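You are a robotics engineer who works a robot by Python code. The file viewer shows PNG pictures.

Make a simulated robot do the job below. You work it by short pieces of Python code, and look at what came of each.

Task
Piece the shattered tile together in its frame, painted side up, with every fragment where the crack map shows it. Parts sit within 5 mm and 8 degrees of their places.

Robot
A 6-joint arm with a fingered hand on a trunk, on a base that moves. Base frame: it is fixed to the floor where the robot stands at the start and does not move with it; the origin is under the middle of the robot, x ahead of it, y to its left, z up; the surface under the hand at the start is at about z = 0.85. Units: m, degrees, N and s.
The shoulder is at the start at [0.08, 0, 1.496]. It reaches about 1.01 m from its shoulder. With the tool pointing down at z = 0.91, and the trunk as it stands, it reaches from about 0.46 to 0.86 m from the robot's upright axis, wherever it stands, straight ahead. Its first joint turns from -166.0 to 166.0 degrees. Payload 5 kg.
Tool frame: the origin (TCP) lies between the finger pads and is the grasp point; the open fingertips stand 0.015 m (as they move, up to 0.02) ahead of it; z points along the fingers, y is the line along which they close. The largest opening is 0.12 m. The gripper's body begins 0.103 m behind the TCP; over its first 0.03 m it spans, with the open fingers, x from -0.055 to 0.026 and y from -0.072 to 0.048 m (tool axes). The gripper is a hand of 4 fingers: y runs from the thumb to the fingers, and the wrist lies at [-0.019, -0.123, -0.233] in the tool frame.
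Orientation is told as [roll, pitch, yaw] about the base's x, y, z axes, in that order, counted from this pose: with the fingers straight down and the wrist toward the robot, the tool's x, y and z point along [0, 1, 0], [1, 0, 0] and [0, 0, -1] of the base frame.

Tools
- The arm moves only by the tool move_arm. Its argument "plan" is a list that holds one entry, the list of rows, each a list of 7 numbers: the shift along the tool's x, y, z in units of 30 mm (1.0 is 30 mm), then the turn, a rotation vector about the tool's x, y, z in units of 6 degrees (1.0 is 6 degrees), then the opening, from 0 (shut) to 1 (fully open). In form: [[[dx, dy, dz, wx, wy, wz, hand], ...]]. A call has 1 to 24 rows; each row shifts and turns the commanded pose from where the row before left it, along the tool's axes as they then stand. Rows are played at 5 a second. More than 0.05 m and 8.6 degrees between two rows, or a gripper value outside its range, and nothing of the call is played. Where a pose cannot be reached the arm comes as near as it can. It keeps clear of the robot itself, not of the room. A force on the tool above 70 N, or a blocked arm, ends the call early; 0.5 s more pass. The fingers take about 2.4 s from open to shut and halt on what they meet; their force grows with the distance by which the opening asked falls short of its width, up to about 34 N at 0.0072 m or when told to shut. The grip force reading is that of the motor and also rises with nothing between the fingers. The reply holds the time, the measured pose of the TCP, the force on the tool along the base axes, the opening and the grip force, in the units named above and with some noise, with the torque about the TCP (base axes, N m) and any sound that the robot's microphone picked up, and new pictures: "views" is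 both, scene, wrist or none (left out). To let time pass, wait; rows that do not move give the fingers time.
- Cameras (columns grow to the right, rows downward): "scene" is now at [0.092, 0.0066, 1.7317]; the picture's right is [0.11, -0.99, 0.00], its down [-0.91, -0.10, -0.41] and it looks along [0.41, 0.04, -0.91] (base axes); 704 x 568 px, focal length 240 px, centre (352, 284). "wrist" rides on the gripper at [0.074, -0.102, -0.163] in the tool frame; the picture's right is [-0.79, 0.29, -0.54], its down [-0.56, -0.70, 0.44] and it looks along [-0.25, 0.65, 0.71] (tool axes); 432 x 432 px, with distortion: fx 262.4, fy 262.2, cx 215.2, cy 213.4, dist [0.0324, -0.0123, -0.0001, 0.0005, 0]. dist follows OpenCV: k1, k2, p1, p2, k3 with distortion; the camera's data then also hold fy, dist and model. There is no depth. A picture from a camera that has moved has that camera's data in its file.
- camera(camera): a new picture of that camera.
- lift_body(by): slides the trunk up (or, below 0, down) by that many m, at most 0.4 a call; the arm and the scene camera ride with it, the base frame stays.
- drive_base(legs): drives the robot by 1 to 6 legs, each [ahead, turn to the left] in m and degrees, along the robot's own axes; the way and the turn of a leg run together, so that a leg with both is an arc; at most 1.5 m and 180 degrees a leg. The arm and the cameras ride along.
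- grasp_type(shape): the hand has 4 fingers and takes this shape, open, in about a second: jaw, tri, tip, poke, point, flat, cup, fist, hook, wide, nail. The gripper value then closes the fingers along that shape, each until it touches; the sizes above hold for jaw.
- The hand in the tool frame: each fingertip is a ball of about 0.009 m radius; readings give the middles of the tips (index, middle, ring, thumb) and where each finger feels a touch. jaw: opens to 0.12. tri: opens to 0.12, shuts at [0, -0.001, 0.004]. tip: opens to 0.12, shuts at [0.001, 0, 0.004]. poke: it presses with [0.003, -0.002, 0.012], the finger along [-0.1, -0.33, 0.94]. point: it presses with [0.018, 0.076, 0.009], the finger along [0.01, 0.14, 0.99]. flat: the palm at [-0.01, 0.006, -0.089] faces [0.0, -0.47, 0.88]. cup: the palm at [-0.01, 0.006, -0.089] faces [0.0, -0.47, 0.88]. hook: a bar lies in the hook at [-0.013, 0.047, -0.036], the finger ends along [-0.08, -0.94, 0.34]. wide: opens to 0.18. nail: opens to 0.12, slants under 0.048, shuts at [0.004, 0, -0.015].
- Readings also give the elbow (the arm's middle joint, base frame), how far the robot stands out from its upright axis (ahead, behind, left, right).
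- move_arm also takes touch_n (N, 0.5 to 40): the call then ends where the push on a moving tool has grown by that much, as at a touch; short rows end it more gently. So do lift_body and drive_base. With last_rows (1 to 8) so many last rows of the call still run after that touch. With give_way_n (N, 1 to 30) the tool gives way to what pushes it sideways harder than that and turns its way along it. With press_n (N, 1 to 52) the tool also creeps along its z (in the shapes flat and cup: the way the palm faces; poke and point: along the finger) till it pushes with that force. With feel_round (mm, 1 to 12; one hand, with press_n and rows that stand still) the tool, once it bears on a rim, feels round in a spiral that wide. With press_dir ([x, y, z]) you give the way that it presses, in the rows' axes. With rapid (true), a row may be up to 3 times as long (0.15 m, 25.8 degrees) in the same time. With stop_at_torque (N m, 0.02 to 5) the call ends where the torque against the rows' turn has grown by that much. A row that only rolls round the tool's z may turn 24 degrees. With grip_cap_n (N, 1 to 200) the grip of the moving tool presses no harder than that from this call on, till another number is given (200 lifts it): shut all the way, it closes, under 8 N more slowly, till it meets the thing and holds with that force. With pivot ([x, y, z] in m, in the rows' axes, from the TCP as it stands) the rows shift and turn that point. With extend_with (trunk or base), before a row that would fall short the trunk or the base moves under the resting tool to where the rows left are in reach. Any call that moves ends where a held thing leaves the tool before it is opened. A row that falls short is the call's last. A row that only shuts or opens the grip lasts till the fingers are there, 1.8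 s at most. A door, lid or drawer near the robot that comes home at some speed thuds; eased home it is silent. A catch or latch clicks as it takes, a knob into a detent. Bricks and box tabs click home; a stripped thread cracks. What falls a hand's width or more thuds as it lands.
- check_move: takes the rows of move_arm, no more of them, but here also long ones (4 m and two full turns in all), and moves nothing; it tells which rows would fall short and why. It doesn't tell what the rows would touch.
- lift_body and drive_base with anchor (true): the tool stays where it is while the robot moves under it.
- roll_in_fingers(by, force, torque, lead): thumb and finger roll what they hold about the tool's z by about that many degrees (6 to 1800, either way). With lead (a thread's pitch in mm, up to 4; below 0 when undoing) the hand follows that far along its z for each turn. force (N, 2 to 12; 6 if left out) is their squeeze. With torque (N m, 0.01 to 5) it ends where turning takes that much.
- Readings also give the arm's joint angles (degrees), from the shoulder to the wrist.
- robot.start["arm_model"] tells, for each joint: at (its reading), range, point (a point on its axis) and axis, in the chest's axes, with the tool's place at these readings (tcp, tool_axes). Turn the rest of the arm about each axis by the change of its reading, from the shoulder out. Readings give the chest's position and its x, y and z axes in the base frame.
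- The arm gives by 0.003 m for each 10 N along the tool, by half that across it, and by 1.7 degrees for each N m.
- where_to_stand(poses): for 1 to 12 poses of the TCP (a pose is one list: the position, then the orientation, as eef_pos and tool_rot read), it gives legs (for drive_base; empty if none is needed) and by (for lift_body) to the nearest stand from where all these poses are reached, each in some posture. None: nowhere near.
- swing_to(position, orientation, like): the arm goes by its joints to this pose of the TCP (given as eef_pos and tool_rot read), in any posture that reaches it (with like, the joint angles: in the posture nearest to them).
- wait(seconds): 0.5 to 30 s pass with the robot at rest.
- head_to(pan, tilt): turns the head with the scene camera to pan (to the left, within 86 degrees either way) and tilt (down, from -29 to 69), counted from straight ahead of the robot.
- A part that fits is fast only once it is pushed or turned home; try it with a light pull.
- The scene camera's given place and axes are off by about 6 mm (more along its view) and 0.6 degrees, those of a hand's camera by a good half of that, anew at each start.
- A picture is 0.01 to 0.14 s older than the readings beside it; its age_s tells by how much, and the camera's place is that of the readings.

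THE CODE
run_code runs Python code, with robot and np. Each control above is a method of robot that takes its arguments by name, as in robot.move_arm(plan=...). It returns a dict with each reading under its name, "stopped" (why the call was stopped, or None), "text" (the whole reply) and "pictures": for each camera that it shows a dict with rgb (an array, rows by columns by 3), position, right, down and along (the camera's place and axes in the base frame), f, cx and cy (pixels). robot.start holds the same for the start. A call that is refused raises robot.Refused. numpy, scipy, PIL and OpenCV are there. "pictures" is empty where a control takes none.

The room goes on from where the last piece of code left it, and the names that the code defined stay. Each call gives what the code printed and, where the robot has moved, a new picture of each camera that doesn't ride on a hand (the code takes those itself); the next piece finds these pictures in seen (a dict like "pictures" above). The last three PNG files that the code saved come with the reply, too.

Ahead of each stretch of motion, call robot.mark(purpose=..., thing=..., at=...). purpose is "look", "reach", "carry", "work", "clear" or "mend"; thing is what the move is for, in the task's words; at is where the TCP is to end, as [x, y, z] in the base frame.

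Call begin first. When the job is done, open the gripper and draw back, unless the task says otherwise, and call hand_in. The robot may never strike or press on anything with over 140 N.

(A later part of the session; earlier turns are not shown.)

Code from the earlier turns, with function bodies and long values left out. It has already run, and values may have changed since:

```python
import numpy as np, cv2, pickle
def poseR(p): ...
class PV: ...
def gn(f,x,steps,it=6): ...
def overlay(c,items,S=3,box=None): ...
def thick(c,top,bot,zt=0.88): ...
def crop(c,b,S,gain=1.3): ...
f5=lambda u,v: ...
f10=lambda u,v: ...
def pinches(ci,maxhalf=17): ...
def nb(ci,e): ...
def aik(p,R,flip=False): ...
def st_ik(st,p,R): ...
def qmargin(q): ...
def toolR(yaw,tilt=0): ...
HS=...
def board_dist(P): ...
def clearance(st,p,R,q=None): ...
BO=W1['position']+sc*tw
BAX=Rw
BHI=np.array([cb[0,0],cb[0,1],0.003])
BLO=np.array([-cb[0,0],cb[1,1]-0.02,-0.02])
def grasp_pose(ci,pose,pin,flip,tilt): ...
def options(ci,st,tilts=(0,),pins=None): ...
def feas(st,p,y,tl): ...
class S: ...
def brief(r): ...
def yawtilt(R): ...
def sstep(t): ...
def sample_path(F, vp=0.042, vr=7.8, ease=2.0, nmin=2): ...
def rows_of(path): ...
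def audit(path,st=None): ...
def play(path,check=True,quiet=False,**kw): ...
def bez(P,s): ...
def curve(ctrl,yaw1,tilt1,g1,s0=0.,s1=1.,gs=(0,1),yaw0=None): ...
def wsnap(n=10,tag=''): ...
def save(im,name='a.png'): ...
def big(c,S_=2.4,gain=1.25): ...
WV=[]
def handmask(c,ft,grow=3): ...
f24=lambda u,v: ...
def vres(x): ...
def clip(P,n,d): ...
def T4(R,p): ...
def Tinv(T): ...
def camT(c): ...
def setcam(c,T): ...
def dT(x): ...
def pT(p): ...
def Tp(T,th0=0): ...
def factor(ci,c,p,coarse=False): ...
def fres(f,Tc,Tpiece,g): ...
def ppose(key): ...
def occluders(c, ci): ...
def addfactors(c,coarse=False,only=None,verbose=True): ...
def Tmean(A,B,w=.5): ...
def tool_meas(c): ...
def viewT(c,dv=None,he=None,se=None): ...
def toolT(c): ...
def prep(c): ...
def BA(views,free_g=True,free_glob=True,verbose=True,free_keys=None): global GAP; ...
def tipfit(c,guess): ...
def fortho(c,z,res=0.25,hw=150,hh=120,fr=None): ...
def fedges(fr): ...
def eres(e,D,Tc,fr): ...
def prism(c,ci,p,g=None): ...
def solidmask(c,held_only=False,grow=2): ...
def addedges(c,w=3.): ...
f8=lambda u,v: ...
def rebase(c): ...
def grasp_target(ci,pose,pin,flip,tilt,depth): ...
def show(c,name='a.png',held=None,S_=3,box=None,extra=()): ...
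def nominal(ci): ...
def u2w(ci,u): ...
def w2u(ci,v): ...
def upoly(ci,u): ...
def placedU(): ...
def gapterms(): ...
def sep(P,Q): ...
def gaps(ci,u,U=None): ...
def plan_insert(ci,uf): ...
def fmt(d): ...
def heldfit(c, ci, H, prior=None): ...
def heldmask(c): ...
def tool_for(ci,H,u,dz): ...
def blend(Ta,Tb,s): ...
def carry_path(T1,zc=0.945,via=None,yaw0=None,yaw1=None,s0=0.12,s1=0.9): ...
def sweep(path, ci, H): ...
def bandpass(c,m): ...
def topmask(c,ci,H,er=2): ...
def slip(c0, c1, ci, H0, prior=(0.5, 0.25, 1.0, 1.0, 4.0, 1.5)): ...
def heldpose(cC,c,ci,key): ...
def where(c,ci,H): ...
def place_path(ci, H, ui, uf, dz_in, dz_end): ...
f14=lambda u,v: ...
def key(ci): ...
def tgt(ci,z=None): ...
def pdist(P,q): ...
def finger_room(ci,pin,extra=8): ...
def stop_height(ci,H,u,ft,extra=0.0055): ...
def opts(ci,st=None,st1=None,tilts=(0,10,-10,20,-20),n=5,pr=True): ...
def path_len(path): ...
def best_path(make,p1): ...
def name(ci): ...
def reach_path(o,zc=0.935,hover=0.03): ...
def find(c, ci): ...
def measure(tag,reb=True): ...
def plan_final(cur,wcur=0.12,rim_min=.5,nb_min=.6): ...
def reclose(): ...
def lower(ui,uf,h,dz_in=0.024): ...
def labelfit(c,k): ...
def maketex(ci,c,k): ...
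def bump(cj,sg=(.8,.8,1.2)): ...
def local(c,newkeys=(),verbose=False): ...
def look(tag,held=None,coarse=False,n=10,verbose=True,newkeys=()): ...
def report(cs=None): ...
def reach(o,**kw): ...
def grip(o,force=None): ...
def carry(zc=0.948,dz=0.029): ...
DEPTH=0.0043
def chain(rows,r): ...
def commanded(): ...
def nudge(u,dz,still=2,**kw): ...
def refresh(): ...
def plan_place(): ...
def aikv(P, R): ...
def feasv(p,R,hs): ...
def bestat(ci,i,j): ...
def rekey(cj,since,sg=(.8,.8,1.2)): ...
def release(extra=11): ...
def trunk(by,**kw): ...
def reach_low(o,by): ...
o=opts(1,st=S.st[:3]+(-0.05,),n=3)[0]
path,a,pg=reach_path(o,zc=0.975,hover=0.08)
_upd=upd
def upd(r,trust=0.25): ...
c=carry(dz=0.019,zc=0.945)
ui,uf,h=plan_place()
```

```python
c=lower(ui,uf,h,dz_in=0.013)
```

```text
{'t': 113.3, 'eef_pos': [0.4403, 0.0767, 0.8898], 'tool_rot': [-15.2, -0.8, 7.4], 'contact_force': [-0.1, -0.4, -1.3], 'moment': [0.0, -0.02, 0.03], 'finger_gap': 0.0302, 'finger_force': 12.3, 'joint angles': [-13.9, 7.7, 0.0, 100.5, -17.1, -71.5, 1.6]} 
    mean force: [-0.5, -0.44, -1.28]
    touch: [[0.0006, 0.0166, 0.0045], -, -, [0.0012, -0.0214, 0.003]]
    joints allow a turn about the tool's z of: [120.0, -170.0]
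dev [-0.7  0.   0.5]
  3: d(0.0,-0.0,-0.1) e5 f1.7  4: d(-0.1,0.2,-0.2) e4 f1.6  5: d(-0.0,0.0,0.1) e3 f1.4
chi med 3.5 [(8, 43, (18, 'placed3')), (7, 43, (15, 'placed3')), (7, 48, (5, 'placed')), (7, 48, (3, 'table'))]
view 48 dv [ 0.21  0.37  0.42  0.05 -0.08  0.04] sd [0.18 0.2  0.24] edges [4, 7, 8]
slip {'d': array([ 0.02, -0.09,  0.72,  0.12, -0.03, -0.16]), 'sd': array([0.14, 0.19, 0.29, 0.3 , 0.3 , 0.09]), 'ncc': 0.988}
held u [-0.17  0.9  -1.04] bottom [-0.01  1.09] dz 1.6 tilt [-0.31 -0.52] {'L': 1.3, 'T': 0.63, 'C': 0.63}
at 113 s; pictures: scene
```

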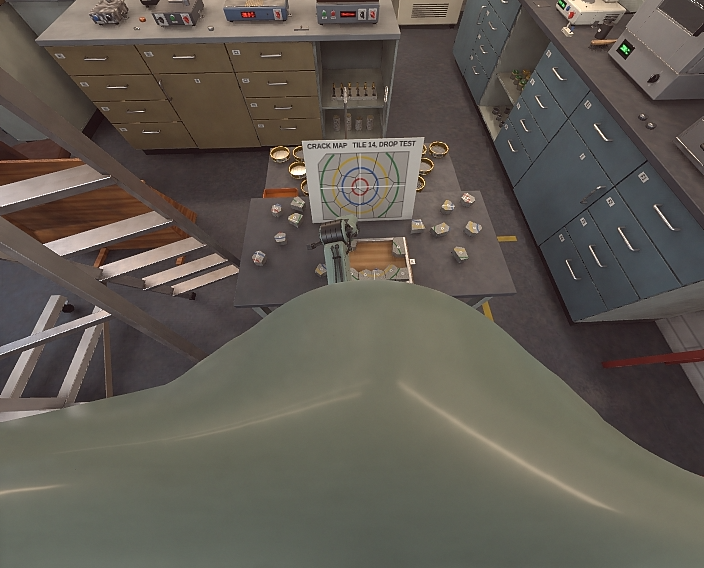

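```python
c=release()
BOX=np.array([[x,y,z] for x in np.linspace(-.055,.026,5) for y in np.linspace(-.072,.048,6) for z in (-.103,-.133)]+[[x,y,z] for x in (-.06,0,.029) for y in (-.08,0,.06) for z in (-.155,)])
for ci in (3,11):
    for o in opts(ci,n=0)[:6]:
        pg,yg=grasp_target(ci,ppose(key(ci)),o['pin'],o['flip'],o['tilt'],DEPTH); P=BOX@toolR(yg,o['tilt']).T+pg; d=board_dist(P)
        print(ci,'c%.1f'%o['cost'],round(yg),o['tilt'],'m%.0f,%.0f'%(o['m0'],o['m1']),'spheres %.3f'%o['cb'],'box %.3f'%d.min(),BOX[d.argmin()])
c=WV[47]; Bc=np.array([[BLO[0],BLO[1],0],[BHI[0],BLO[1],0],[BHI[0],BHI[1],0],[BLO[0],BHI[1],0]])@BAX.T+BO
edges=[(np.linspace(a,b,20)[i:i+2],(255,0,0)) for a,b in zip(Bc,np.roll(Bc,-1,0)) for i in range(19)]
save(np.hstack([overlay(WV[0],edges,2),overlay(WV[25],edges,2)]))
```

```text
{'t': 115.0, 'eef_pos': [0.4404, 0.0768, 0.8897], 'tool_rot': [-15.2, -0.9, 7.4], 'contact_force': [0.3, -0.5, -0.4], 'moment': [0.02, 0.04, 0.04], 'finger_gap': 0.0484, 'finger_force': 0.1, 'joint angles': [-13.9, 7.7, 0.0, 100.5, -17.1, -71.4, 1.7]} 
    mean force: [-0.15, 0.07, -0.47]
    joints allow a turn about the tool's z of: [120.0, -170.0]
  1: d(0.0,-0.0,0.0) e4 f1.0  3: d(0.1,-0.1,0.1) e5 f1.7  4: d(-0.1,0.2,-0.1) e4 f1.6  5: d(0.0,-0.0,0.1) e3 f1.4
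chi med 3.5 [(8, 43, (18, 'placed3')), (7, 43, (15, 'placed3')), (7, 48, (5, 'placed')), (7, 43, (5, 'placed'))]
view 49 dv [ 0.14  0.35  0.38  0.07 -0.06  0.02] sd [0.17 0.19 0.21] edges [4, 7, 8]
fit shift on release [-0.13 -0.27 -0.38]
  cell 1 u [-0.3   0.63 -1.42] sd [0.18 0.14 0.11] {'L': 0.88, 'T': 1.05, 'C': 0.6}
3 c1.5 -79 0 m27,3 spheres 0.021 box 0.067 [ 0.026 -0.024 -0.103]
3 c1.8 -79 5 m31,2 spheres 0.037 box 0.077 [ 0.026 -0.024 -0.103]
3 c2.2 -79 10 m34,2 spheres 0.044 box 0.086 [ 0.026 -0.024 -0.103]
3 c2.7 -83 0 m23,5 spheres 0.015 box 0.064 [ 0.026 -0.072 -0.103]
3 c2.7 -79 15 m37,3 spheres 0.046 box 0.095 [ 0.026 -0.024 -0.103]
3 c2.8 -83 5 m30,3 spheres 0.030 box 0.073 [ 0.026 -0.072 -0.103]
11 c4.3 88 -5 m3,1 spheres 0.015 box 0.016 [-0.055 -0.072 -0.103]
at 115 s; pictures: scene, a.png
```

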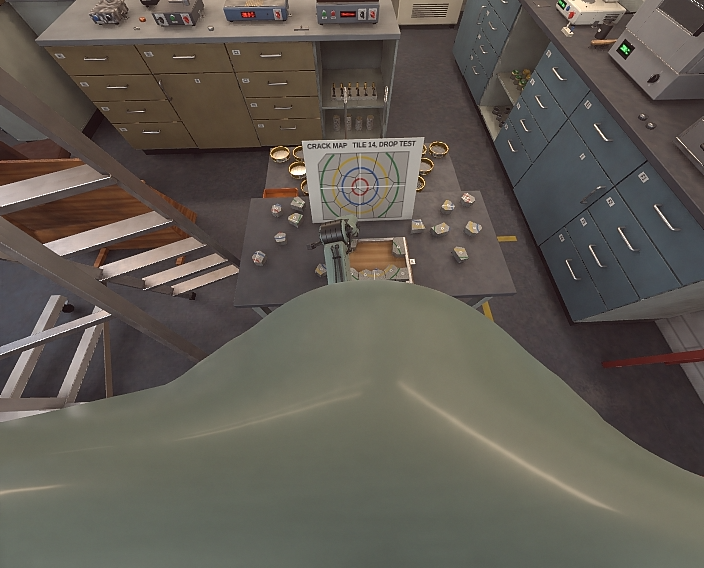

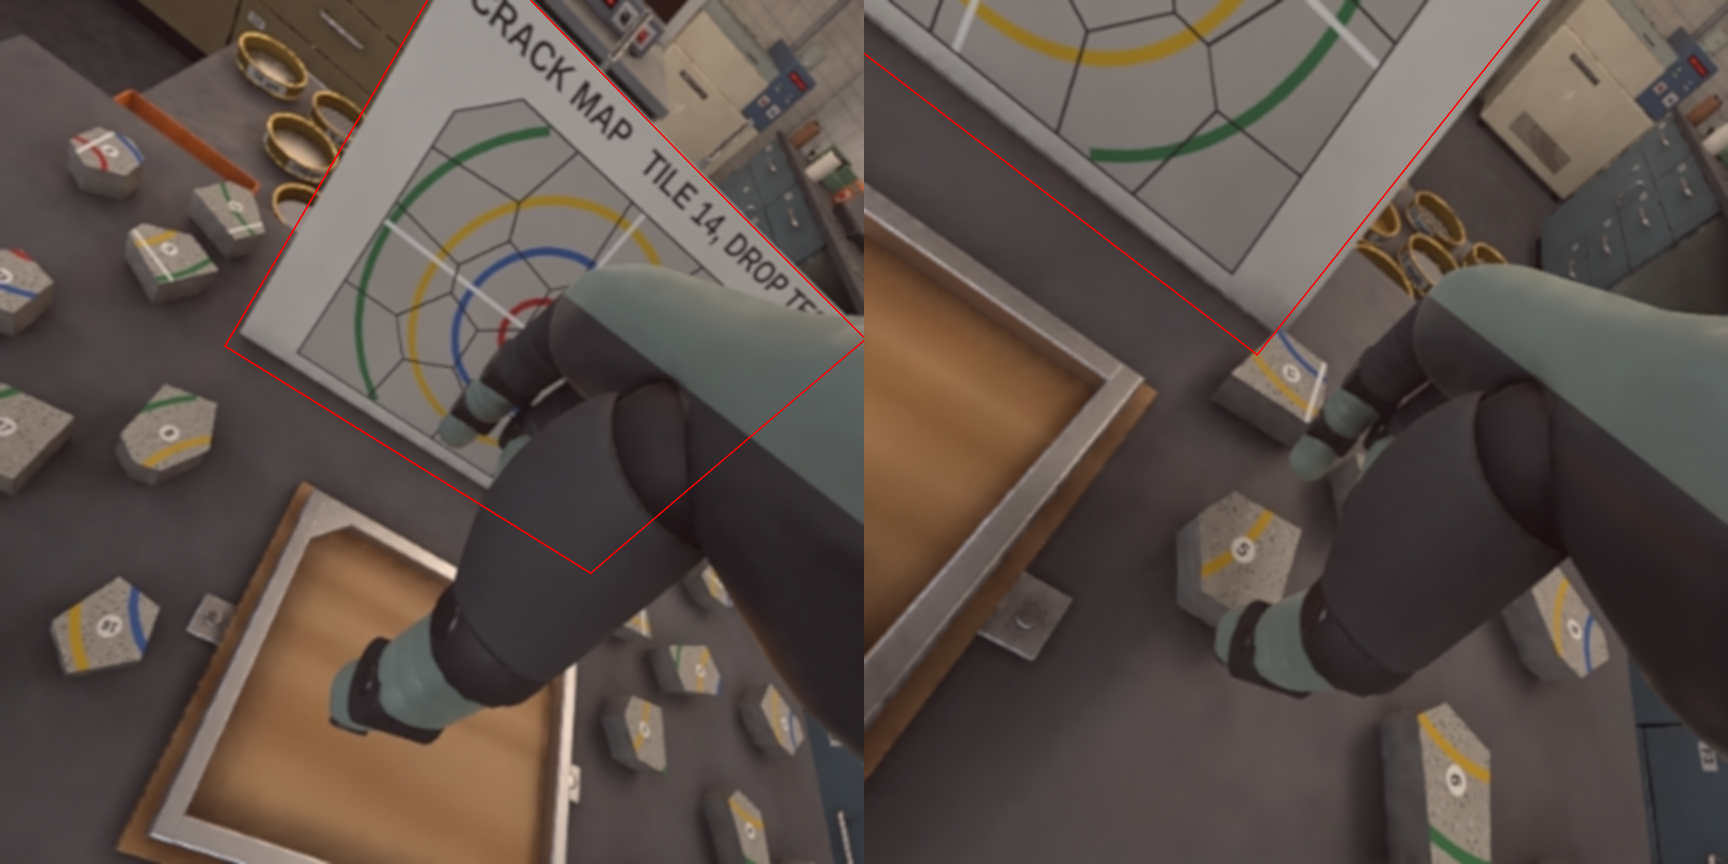

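```python
o=opts(3,pr=False)[1]
c=reach(o); show(c)
```

```text
path {'n': 16, 'margin': 22.4, 'board': 0.05, 'elbow': 0.083, 'dq': 8} bow 0 s0 0.1
  2: d(0.3,-0.0,-0.4) e4 f0.8  3: d(-0.0,0.0,0.0) e5 f0.9  8: d(-0.1,0.0,0.2) e5 f1.5  9: d(0.0,-0.0,-0.1) e6 f1.3
chi med 3.7 [(13, 50, (2, 'table')), (9, 50, (8, 'table')), (8, 50, (9, 'table')), (8, 43, (18, 'placed3'))]
view 50 dv [-0.32  0.2  -0.48  0.17  0.   -0.05] sd [0.1  0.15 0.18] edges [6]
rebase (array([0.1, 0.2, 1.3]), array([ 0.08,  0.  , -0.24]))
at 118 s; pictures: scene, a.png
```

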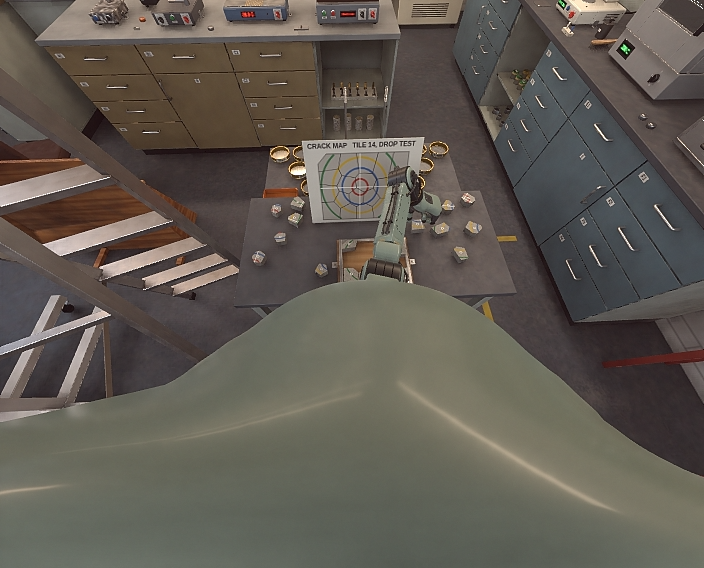

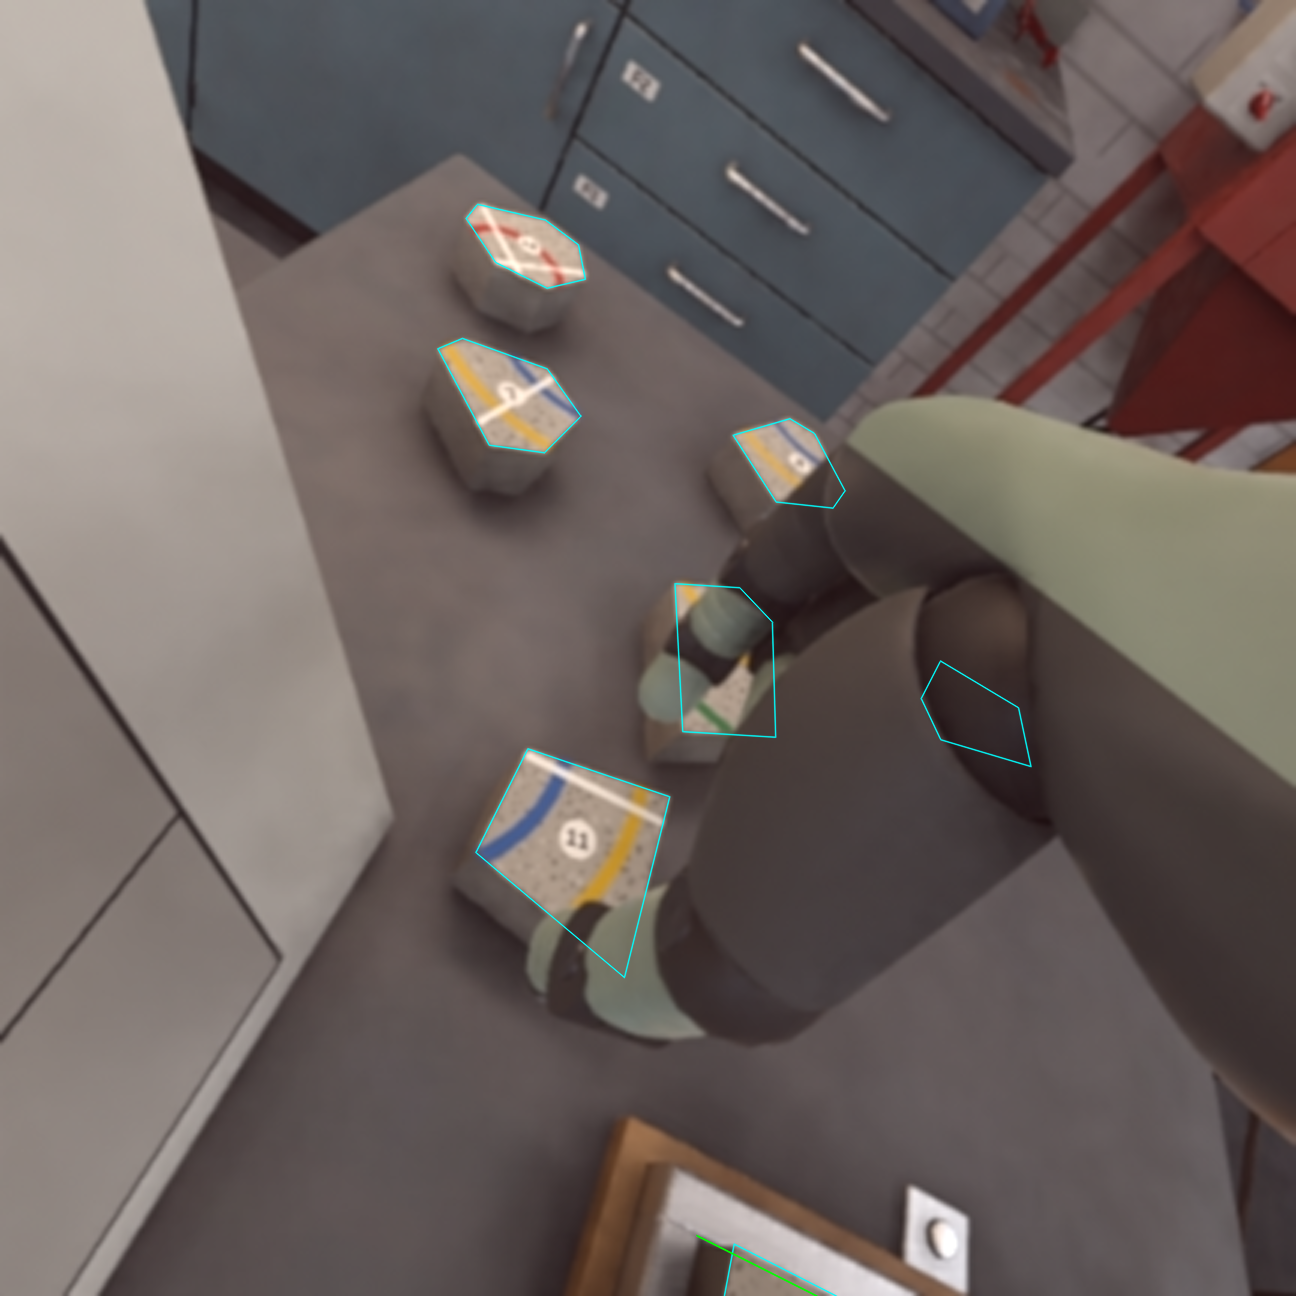

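```python
c=grip(o)
c=carry(dz=0.019,zc=0.945); refresh(); ui,uf,h=plan_place(); show(c,held=S.H)
```

```text
texture 0.93
grasp error mm [-1.1 -0.9 -1.1]
{'t': 122.0, 'eef_pos': [0.5662, -0.1876, 0.8773], 'tool_rot': [5.0, -0.2, -78.9], 'contact_force': [0.0, 0.5, -0.1], 'moment': [-0.04, 0.0, -0.01], 'finger_gap': 0.042, 'finger_force': 12.1, 'joint angles': [7.0, 36.3, 0.0, 54.4, -34.8, -76.0, 78.0]} 
    mean force: [0.0, 0.12, 0.07]
    touch: [[-0.0014, 0.0232, 0.0048], -, -, [-0.0009, -0.0242, 0.0036]]
    joints allow a turn about the tool's z of: [20.0, -130.0]
closure {'d': array([-0.39, -0.16,  0.01,  0.35,  0.  ,  0.  ]), 'sd': array([0.02, 0.04, 0.05, 0.08, 0.02, 0.02]), 'e': 4.0, 'frac': np.float64(0.84)} w 46.3 top z in tool -0.5
path {'n': 27, 'margin': 2.6, 'board': 0.042, 'elbow': 0.117, 'dq': 9} bow 0 s0 0.1
sweep 0.0327
{'t': 128.4, 'eef_pos': [0.4511, -0.0222, 0.9055], 'tool_rot': [4.9, -0.1, 95.7], 'contact_force': [0.1, -0.1, -1.6], 'moment': [0.01, 0.02, 0.01], 'finger_gap': 0.0418, 'finger_force': 11.9, 'joint angles': [13.2, 38.2, 0.0, 55.7, 35.2, -108.3, -100.1]} 
    mean force: [0.38, -0.1, -1.59]
    touch: [[-0.0011, 0.0233, 0.0052], -, -, [-0.0011, -0.0237, 0.0036]]
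    joints allow a turn about the tool's z of: [200.0, -30.0]
  1: d(-0.0,0.0,0.3) e4 f0.9  5: d(0.0,0.0,-0.1) e4 f0.9  12: d(-0.1,-0.0,0.2) e5 f1.5  15: d(0.0,-0.0,-0.0) e4 f0.4  17: d(0.0,0.0,-0.0) e4 f1.2  18: d(0.1,0.0,-0.0) e4 f1.1  19: d(-0.1,-0.0,-0.1) e3 f0.9
chi med 3.9 [(41, 53, (19, 'placed4')), (26, 53, (15, 'placed3')), (21, 53, (18, 'placed3')), (15, 53, (5, 'placed'))]
view 53 dv [ 0.03 -0.09  0.58  0.1   0.15 -0.09] sd [0.03 0.02 0.09] edges [1, 2, 4, 5, 7, 8]
slip {'d': array([-0.44, -0.07,  0.21,  0.54, -0.73, -0.13]), 'sd': array([0.09, 0.15, 0.21, 0.16, 0.2 , 0.09]), 'ncc': 0.987}
rebase (array([ 1.1, -0.5, -0.5]), array([-0.12,  0.09, -0.07]))
held u [1.66 0.65 0.06] bottom [1.93 0.91] dz 18.2 tilt [-0.55 -0.72] {'T': 0.9}
zp-zt 9.14 top z in tool -0.7 rebase (array([ 0., -0.,  0.]), array([ 0.02, -0.01, -0.01]))
held u [1.76 0.67 0.05] bottom [2.04 0.93] dz 18.3 tilt [-0.55 -0.7 ] {'T': 0.84}
final [ 0.87  1.3  -0.  ] {'T': 0.5} later gaps [0.49 1.61] | insert [ 0.88 -1.06 -0.  ] {'T': 2.85} | stop 0 None
at 128 s; pictures: scene, a.png
```

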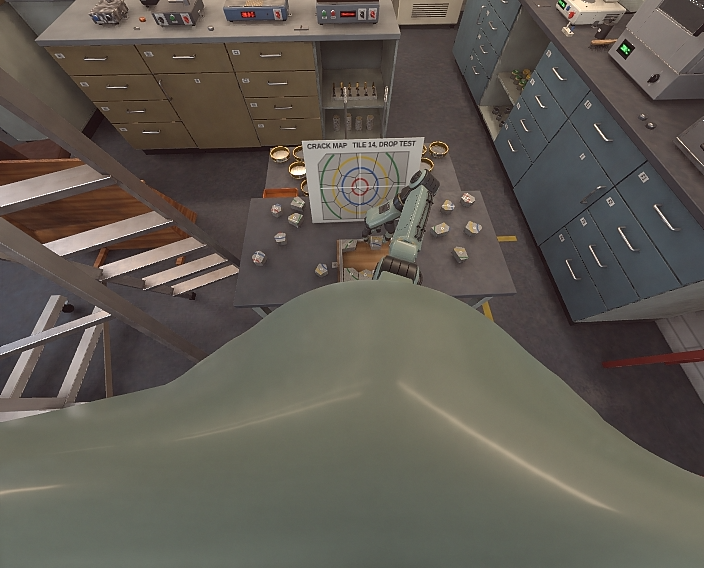

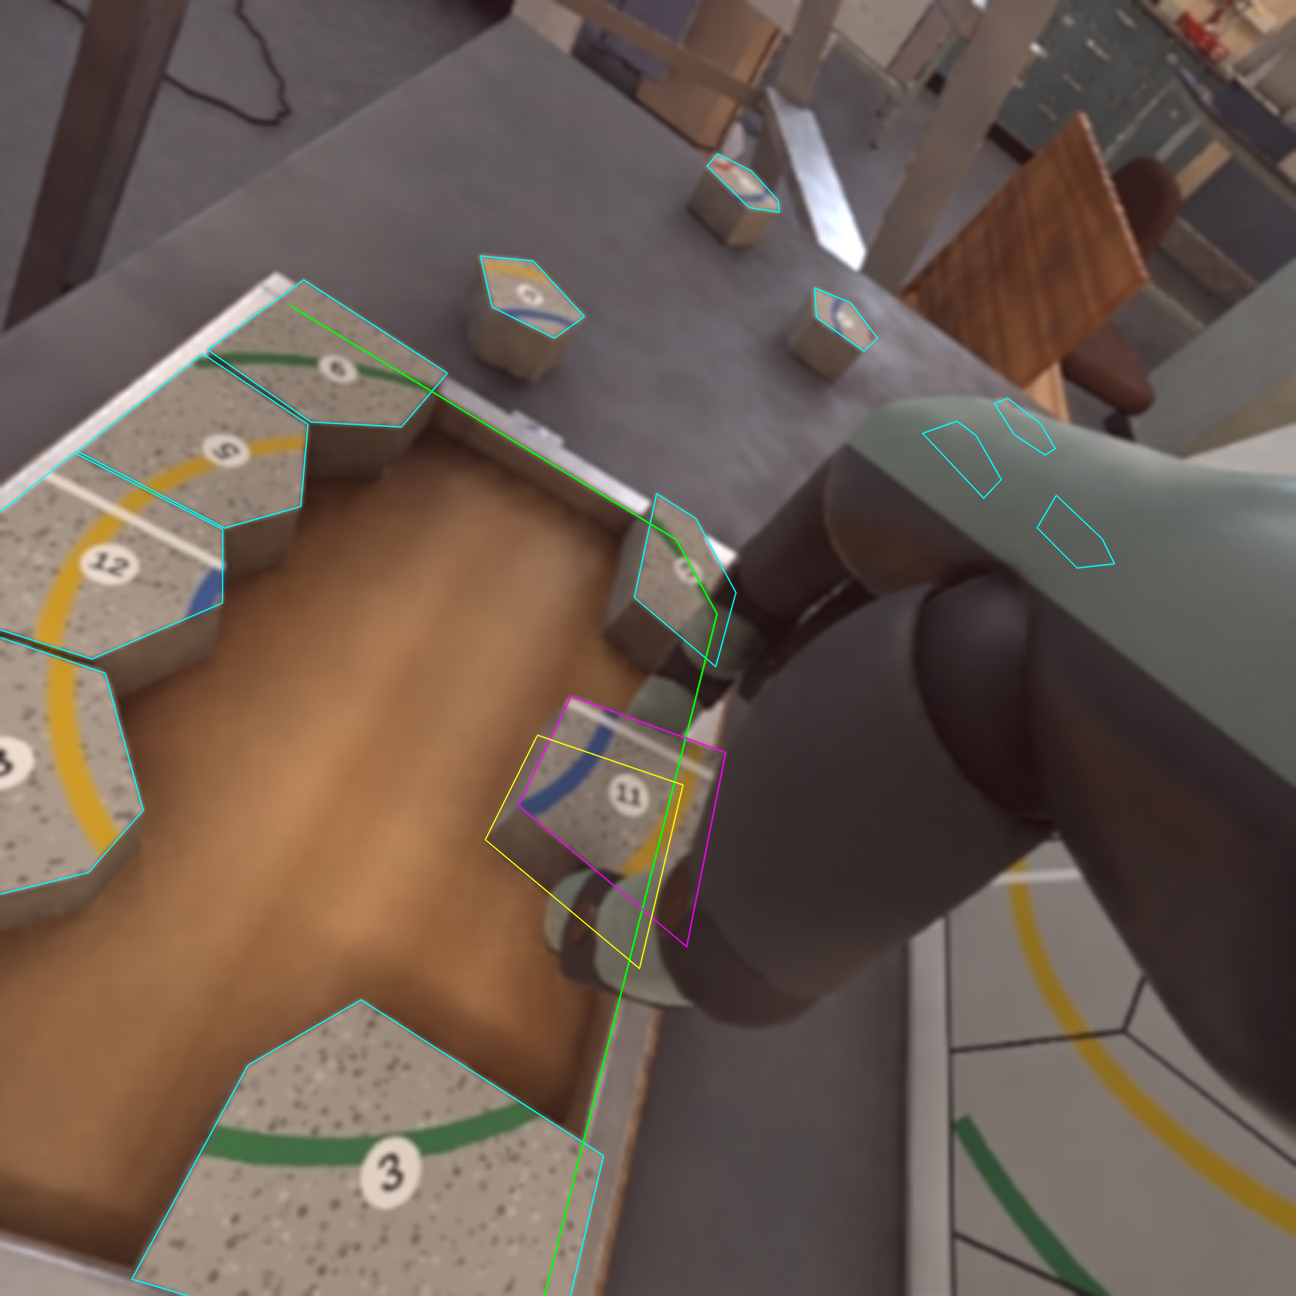

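```python
uf[0]=0.6
c=lower(ui,uf,0.0005,dz_in=0.013)
```

```text
{'t': 130.0, 'eef_pos': [0.4511, -0.0195, 0.8877], 'tool_rot': [5.4, -0.5, 95.7], 'contact_force': [-0.1, 1.3, -1.2], 'moment': [-0.04, 0.01, 0.0], 'finger_gap': 0.0418, 'finger_force': 11.3, 'joint angles': [13.0, 39.0, 0.0, 51.0, 35.0, -105.6, -101.9]} 
    mean force: [0.47, -0.28, -1.57]
    touch: [[-0.0003, 0.0223, 0.005], -, -, [-0.0014, -0.0243, 0.0029]]
    joints allow a turn about the tool's z of: [210.0, -20.0]
dev [-0.5  1.9  0.5]
  1: d(0.0,0.1,0.2) e4 f0.8  5: d(0.0,0.0,0.0) e4 f0.8  12: d(0.0,-0.0,0.6) e4 f1.4  15: d(0.0,-0.0,-0.0) e4 f0.3  17: d(0.0,0.0,-0.0) e4 f1.2  18: d(0.0,-0.0,0.1) e4 f1.1  19: d(-0.0,-0.0,-0.1) e4 f0.8
chi med 5.1 [(38, 54, (15, 'placed3')), (33, 54, (19, 'placed4')), (30, 53, (19, 'placed4')), (20, 53, (15, 'placed3'))]
view 54 dv [-0.36 -0.41  0.46 -0.    0.19 -0.03] sd [0.02 0.02 0.07] edges [2, 4, 7, 8]
slip {'d': array([-0.45,  0.  ,  0.33,  0.49,  0.02, -0.24]), 'sd': array([0.09, 0.15, 0.21, 0.16, 0.2 , 0.09]), 'ncc': 0.987}
held u [-0.55  1.19  0.1 ] bottom [-0.53  0.93] dz 0.3 tilt [-0.14  0.62] {'T': 0.82}
at 130 s; pictures: scene
```

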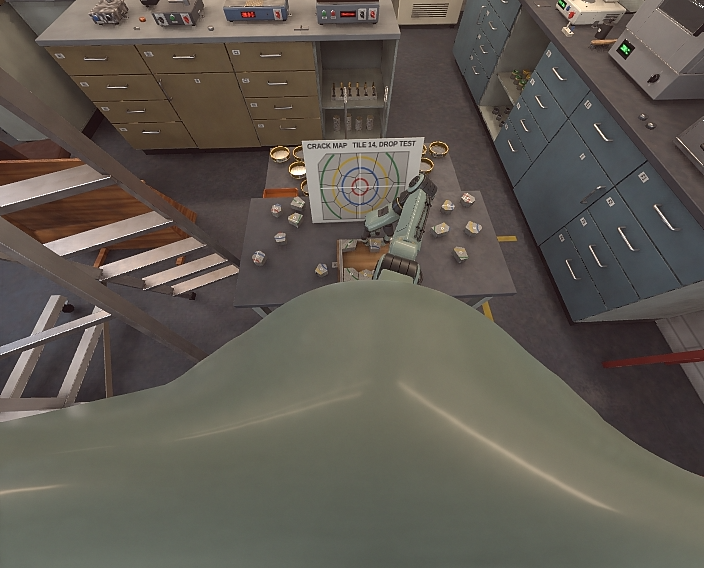

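```python
c=nudge(np.array([0.5,1.2,0]),0.0004)
if abs(S.u[0]-0.5)<0.7: c=release()
```

```text
{'t': 130.9, 'eef_pos': [0.4506, -0.0222, 0.8872], 'tool_rot': [5.0, -0.5, 95.7], 'contact_force': [-0.4, 0.0, -1.6], 'moment': [0.0, 0.02, -0.04], 'finger_gap': 0.0418, 'finger_force': 11.8, 'joint angles': [13.3, 38.7, 0.0, 51.8, 35.1, -105.6, -102.1]} 
    mean force: [0.29, -0.11, -0.92]
    touch: [[-0.0011, 0.023, 0.0048], -, -, [-0.0005, -0.0236, 0.0026]]
    joints allow a turn about the tool's z of: [210.0, -30.0]
  1: d(-0.0,0.0,0.1) e4 f0.9  5: d(-0.0,0.0,0.0) e4 f0.8  12: d(-0.0,-0.0,0.3) e5 f1.5  15: d(0.0,-0.0,-0.0) e4 f0.3  17: d(0.0,0.0,0.1) e4 f1.2  18: d(0.0,-0.0,0.0) e4 f1.1  19: d(-0.0,0.0,-0.2) e4 f0.8
chi med 5.1 [(38, 54, (15, 'placed3')), (36, 55, (15, 'placed3')), (35, 55, (19, 'placed4')), (33, 54, (19, 'placed4'))]
view 55 dv [-1.24  0.32  0.08  0.    0.12 -0.04] sd [0.02 0.02 0.06] edges [2, 4, 7, 8]
slip {'d': array([-0.46, -0.05,  0.29,  0.75, -0.16, -0.18]), 'sd': array([0.1 , 0.16, 0.23, 0.17, 0.22, 0.1 ]), 'ncc': 0.983}
held u [1.05 0.92 0.07] bottom [1.19 0.93] dz 0.1 tilt [-0.33 -0.08] {'T': 0.83}
{'t': 132.6, 'eef_pos': [0.4506, -0.0223, 0.8871], 'tool_rot': [5.0, -0.6, 95.7], 'contact_force': [-0.3, 0.4, -0.2], 'moment': [-0.03, 0.0, 0.0], 'finger_gap': 0.057, 'finger_force': 0.1, 'joint angles': [13.3, 38.7, 0.0, 51.7, 35.1, -105.6, -102.2]} 
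    mean force: [-0.1, -0.02, -0.4]
    joints allow a turn about the tool's z of: [210.0, -30.0]
  1: d(-0.0,0.1,0.3) e4 f0.8  3: d(0.0,0.0,-0.0) e4 f0.9  5: d(0.0,0.0,-0.0) e4 f0.8  12: d(-0.0,0.1,0.3) e4 f1.5  15: d(0.0,-0.0,-0.0) e4 f0.3  17: d(0.0,0.0,0.1) e4 f1.2  18: d(0.0,-0.0,-0.0) e4 f1.1  19: d(-0.0,0.0,-0.2) e4 f0.8
chi med 5.4 [(38, 54, (15, 'placed3')), (36, 55, (15, 'placed3')), (34, 56, (15, 'placed3')), (33, 55, (19, 'placed4'))]
view 56 dv [-1.19  0.23 -0.28  0.05  0.1  -0.03] sd [0.02 0.02 0.06] edges [2, 4, 7, 8]
fit shift on release [ 0.86  0.01 -0.36]
  cell 3 u [ 1.91  0.92 -0.29] sd [0.03 0.05 0.1 ] {'T': 0.74}
at 133 s; pictures: scene
```

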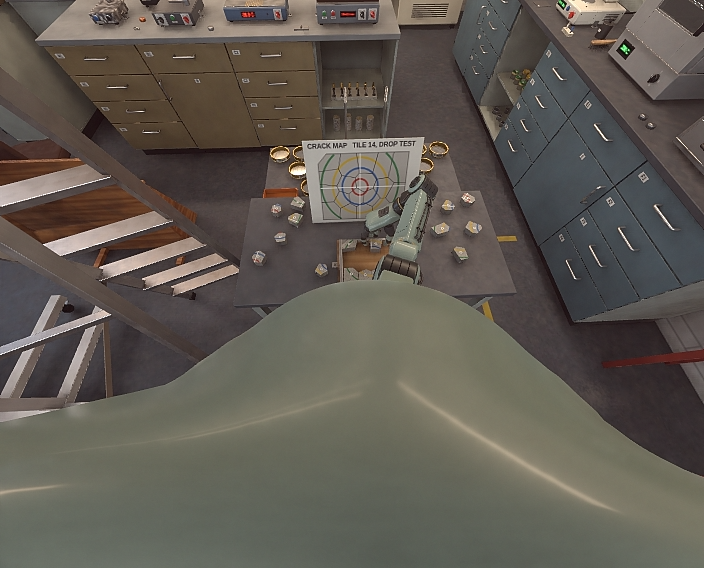

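```python
o=opts(11,n=3)[0]
HS=np.r_[HS[:10],np.c_[BOX[[0,1,2,3,12,13,60]],np.zeros(7)]]
path,a,pg=reach_path(o); print(np.round([np.r_[p[0],yawtilt(p[1]),clearance(S.st,p[0],p[1])[0],qmargin(st_ik(S.st,p[0],p[1]))] for p in path],3))
print(np.round(BOX[[0,1,2,3,12,13,60]],3))
```

```text
11 0 c4.3 nb[7, 0] dev15 off-5 mg7 w50 tl-5 87>-65 m3,1 board0.015 room0.028
path {'n': 12, 'margin': 3.9, 'board': 0.023, 'elbow': 0.182, 'dq': 6} bow 0 s0 0.1
[[ 4.5100e-01 -2.2000e-02  8.9400e-01  9.5647e+01  5.0070e+00  9.6000e-02
   6.3660e+00]
 [ 4.5300e-01 -1.4000e-02  9.1400e-01  9.5647e+01  5.0070e+00  1.0200e-01
   3.8930e+00]
 [ 4.6200e-01  2.1000e-02  9.2900e-01  9.4918e+01  4.0920e+00  9.6000e-02
   4.5560e+00]
 [ 4.7200e-01  6.0000e-02  9.3500e-01  9.4047e+01  2.9990e+00  8.4000e-02
   7.1070e+00]
 [ 4.8200e-01  9.9000e-02  9.3700e-01  9.3230e+01  1.9720e+00  7.2000e-02
   1.0332e+01]
 [ 4.9200e-01  1.3800e-01  9.3900e-01  9.2430e+01  9.6400e-01  5.8000e-02
   1.4028e+01]
 [ 5.0200e-01  1.7800e-01  9.3900e-01  9.1620e+01 -5.6000e-02  4.4000e-02
   1.8156e+01]
 [ 5.1200e-01  2.1700e-01  9.3800e-01  9.0774e+01 -1.1220e+00  3.0000e-02
   2.2763e+01]
 [ 5.2200e-01  2.5600e-01  9.3600e-01  8.9850e+01 -2.2880e+00  3.0000e-02
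   2.8006e+01]
 [ 5.3200e-01  2.9500e-01  9.3000e-01  8.8734e+01 -3.6980e+00  2.3000e-02
   2.5257e+01]
 [ 5.3900e-01  3.2000e-01  9.1600e-01  8.7714e+01 -4.9950e+00  2.6000e-02
   1.8880e+01]
 [ 5.3900e-01  3.2000e-01  9.0900e-01  8.7714e+01 -5.0000e+00  2.4000e-02
   1.6504e+01]]
[[-0.055 -0.072 -0.103]
 [-0.055 -0.072 -0.133]
 [-0.055 -0.048 -0.103]
 [-0.055 -0.048 -0.133]
 [-0.035 -0.072 -0.103]
 [-0.035 -0.072 -0.133]
 [-0.06  -0.08  -0.155]]
at 133 s; pictures: none, as the robot has not moved
```

```python
c=reach(o); brief(S.r); show(c)
```

```text
path {'n': 12, 'margin': 3.9, 'board': 0.023, 'elbow': 0.182, 'dq': 6} bow 0 s0 0.1
  7: d(0.0,0.0,0.1) e4 f1.2  11: d(-0.0,-0.0,-0.0) e5 f0.9  14: d(-0.0,0.0,0.0) e4 f1.2
chi med 5.8 [(34, 56, (15, 'placed3')), (30, 56, (19, 'placed4')), (12, 57, (14, 'table')), (11, 57, (11, 'table'))]
view 57 dv [-0.63  0.07 -0.81 -0.01  0.03 -0.11] sd [0.05 0.13 0.21] edges []
rebase (array([-0.5,  0.2,  1.6]), array([-0.07,  0.19,  0.2 ]))
{'t': 135.6, 'eef_pos': [0.5366, 0.3212, 0.9112], 'tool_rot': [-4.9, 0.0, 87.9], 'contact_force': [-0.1, -0.7, 0.6], 'moment': [-0.01, -0.01, 0.0], 'finger_gap': 0.0641, 'finger_force': 0.0, 'joint angles': [-17.2, 48.8, 0.0, 37.0, 35.2, -71.4, -79.5]} 
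    joints allow a turn about the tool's z of: [140.0, -10.0]
at 136 s; pictures: scene, a.png
```

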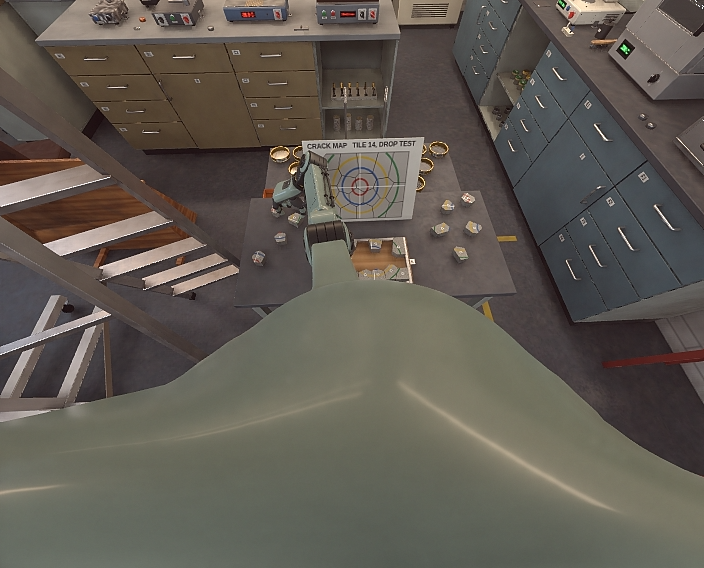

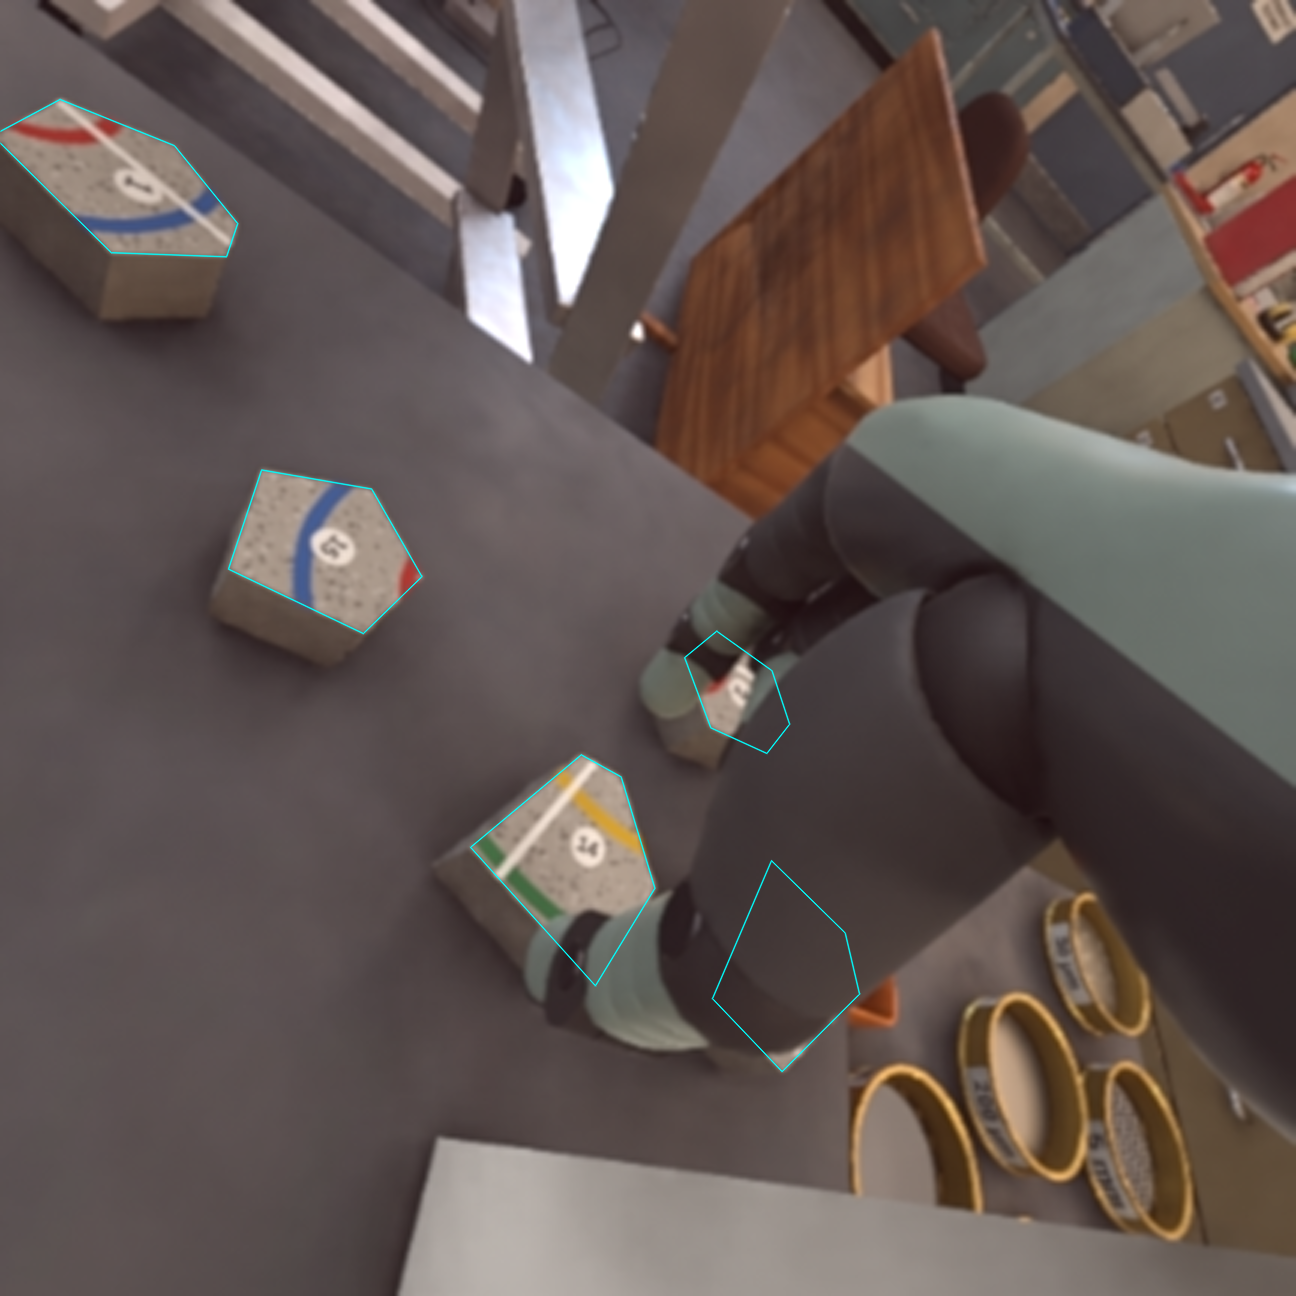

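```python
c=grip(o,force=14)
c=carry(dz=0.029,zc=0.945); refresh(); ui,uf,h=plan_place(); report(); show(c,held=S.H)
```

```text
texture 0.9
grasp error mm [ 1.2 -1.5 -0.9]
{'t': 138.9, 'eef_pos': [0.5395, 0.3182, 0.8791], 'tool_rot': [-5.2, 0.0, 88.0], 'contact_force': [0.2, 1.2, -0.3], 'moment': [0.01, 0.03, 0.01], 'finger_gap': 0.0456, 'finger_force': 13.6, 'joint angles': [-17.0, 52.8, 0.0, 23.3, 37.6, -63.3, -86.1]} 
    mean force: [-0.31, 0.04, 0.08]
    touch: [[-0.001, 0.0251, 0.0054], -, -, [-0.0018, -0.0263, 0.0038]]
    joints allow a turn about the tool's z of: [130.0, 0.0]
closure {'d': array([ 0.25, -0.85,  0.02,  0.4 ,  0.  , -0.  ]), 'sd': array([0.03, 0.04, 0.05, 0.06, 0.02, 0.02]), 'e': 3.6, 'frac': np.float64(0.76)} w 50.4 top z in tool 0.6
path {'n': 25, 'margin': 0.7, 'board': 0.016, 'elbow': 0.089, 'dq': 13} bow 0 s0 0.1
sweep 0.005
{'t': 144.9, 'eef_pos': [0.3646, 0.0701, 0.9165], 'tool_rot': [-5.1, 0.3, -66.6], 'contact_force': [-0.4, -0.1, -1.2], 'moment': [-0.02, -0.03, 0.02], 'finger_gap': 0.045, 'finger_force': 13.8, 'joint angles': [-23.2, 13.2, 0.0, 98.7, -39.9, -111.2, 73.0]} 
    mean force: [0.02, 0.05, -1.27]
    touch: [[-0.0006, 0.0259, 0.0052], -, -, [-0.0025, -0.0264, 0.0038]]
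    joints allow a turn about the tool's z of: [0.0, -160.0]
  1: d(-0.0,0.0,-0.1) e3 f1.3  3: d(-0.0,-0.0,-0.0) e4 f1.5  5: d(0.0,0.0,0.0) e3 f1.4
chi med 4.4 [(35, 56, (15, 'placed3')), (29, 56, (19, 'placed4')), (23, 60, (1, 'placed')), (10, 60, (3, 'placed'))]
view 60 dv [ 0.15 -0.77  0.22 -0.01  0.11 -0.04] sd [0.05 0.13 0.22] edges [2, 4, 5, 7, 8]
slip {'d': array([-0.7 , -0.26,  0.9 ,  0.37,  0.5 , -0.19]), 'sd': array([0.11, 0.15, 0.24, 0.18, 0.21, 0.05]), 'ncc': 0.992}
rebase (array([-1. ,  0.9, -1. ]), array([ 0.25, -0.1 ,  0.11]))
held u [ 0.23  1.44 -0.73] bottom [-0.1   1.67] dz 27.1 tilt [ 0.86 -0.42] {17: 1.3, 'L': 1.31}
zp-zt 9.10 top z in tool 0.2 rebase (array([ 0., -0., -0.]), array([-0.01,  0.01, -0.01]))
held u [ 0.15  1.52 -0.75] bottom [-0.18  1.75] dz 27.2 tilt [ 0.86 -0.42] {17: 1.37, 'L': 1.25}
final [-0.67  0.81 -1.1 ] {17: 0.55, 'L': 0.6} later gaps [0.49 1.55] | insert [ 1.56  3.13 -1.05] {17: 2.86, 'L': 2.86} | stop 0.0014 rim
  cell 1 u [-0.41  0.45 -1.38] sd [0.1  0.11 0.07] {'L': 0.84, 'T': 1.18, 'C': 0.71}
  cell 3 u [ 1.97  0.94 -0.32] sd [0.09 0.1  0.08] {'T': 0.69}
  cell 5 u [1.23 0.82 0.05] sd [0.1  0.1  0.03] {'R': 0.48, 'T': 0.94}
  cell 15 u [ 1.47  1.78 -2.19] sd [0.1  0.1  0.04] {16: 0.4, 19: 1.25, 'B': 3.03}
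  cell 16 u [ 0.34 -0.54 -0.72] sd [0.1  0.1  0.05] {15: 0.4, 'R': 1.1, 'B': 0.96}
  cell 17 u [ 2.    1.22 -2.29] sd [0.1  0.1  0.05] {18: 1.52, 'L': 2.76, 'B': 2.01}
  cell 18 u [ 2.16 -0.14 -0.75] sd [0.09 0.1  0.05] {17: 1.52, 19: 0.67, 'B': 1.34}
  cell 19 u [ 1.4  -0.8  -0.55] sd [0.09 0.1  0.04] {15: 1.25, 18: 0.67, 'B': 0.71}
at 145 s; pictures: scene, a.png
```

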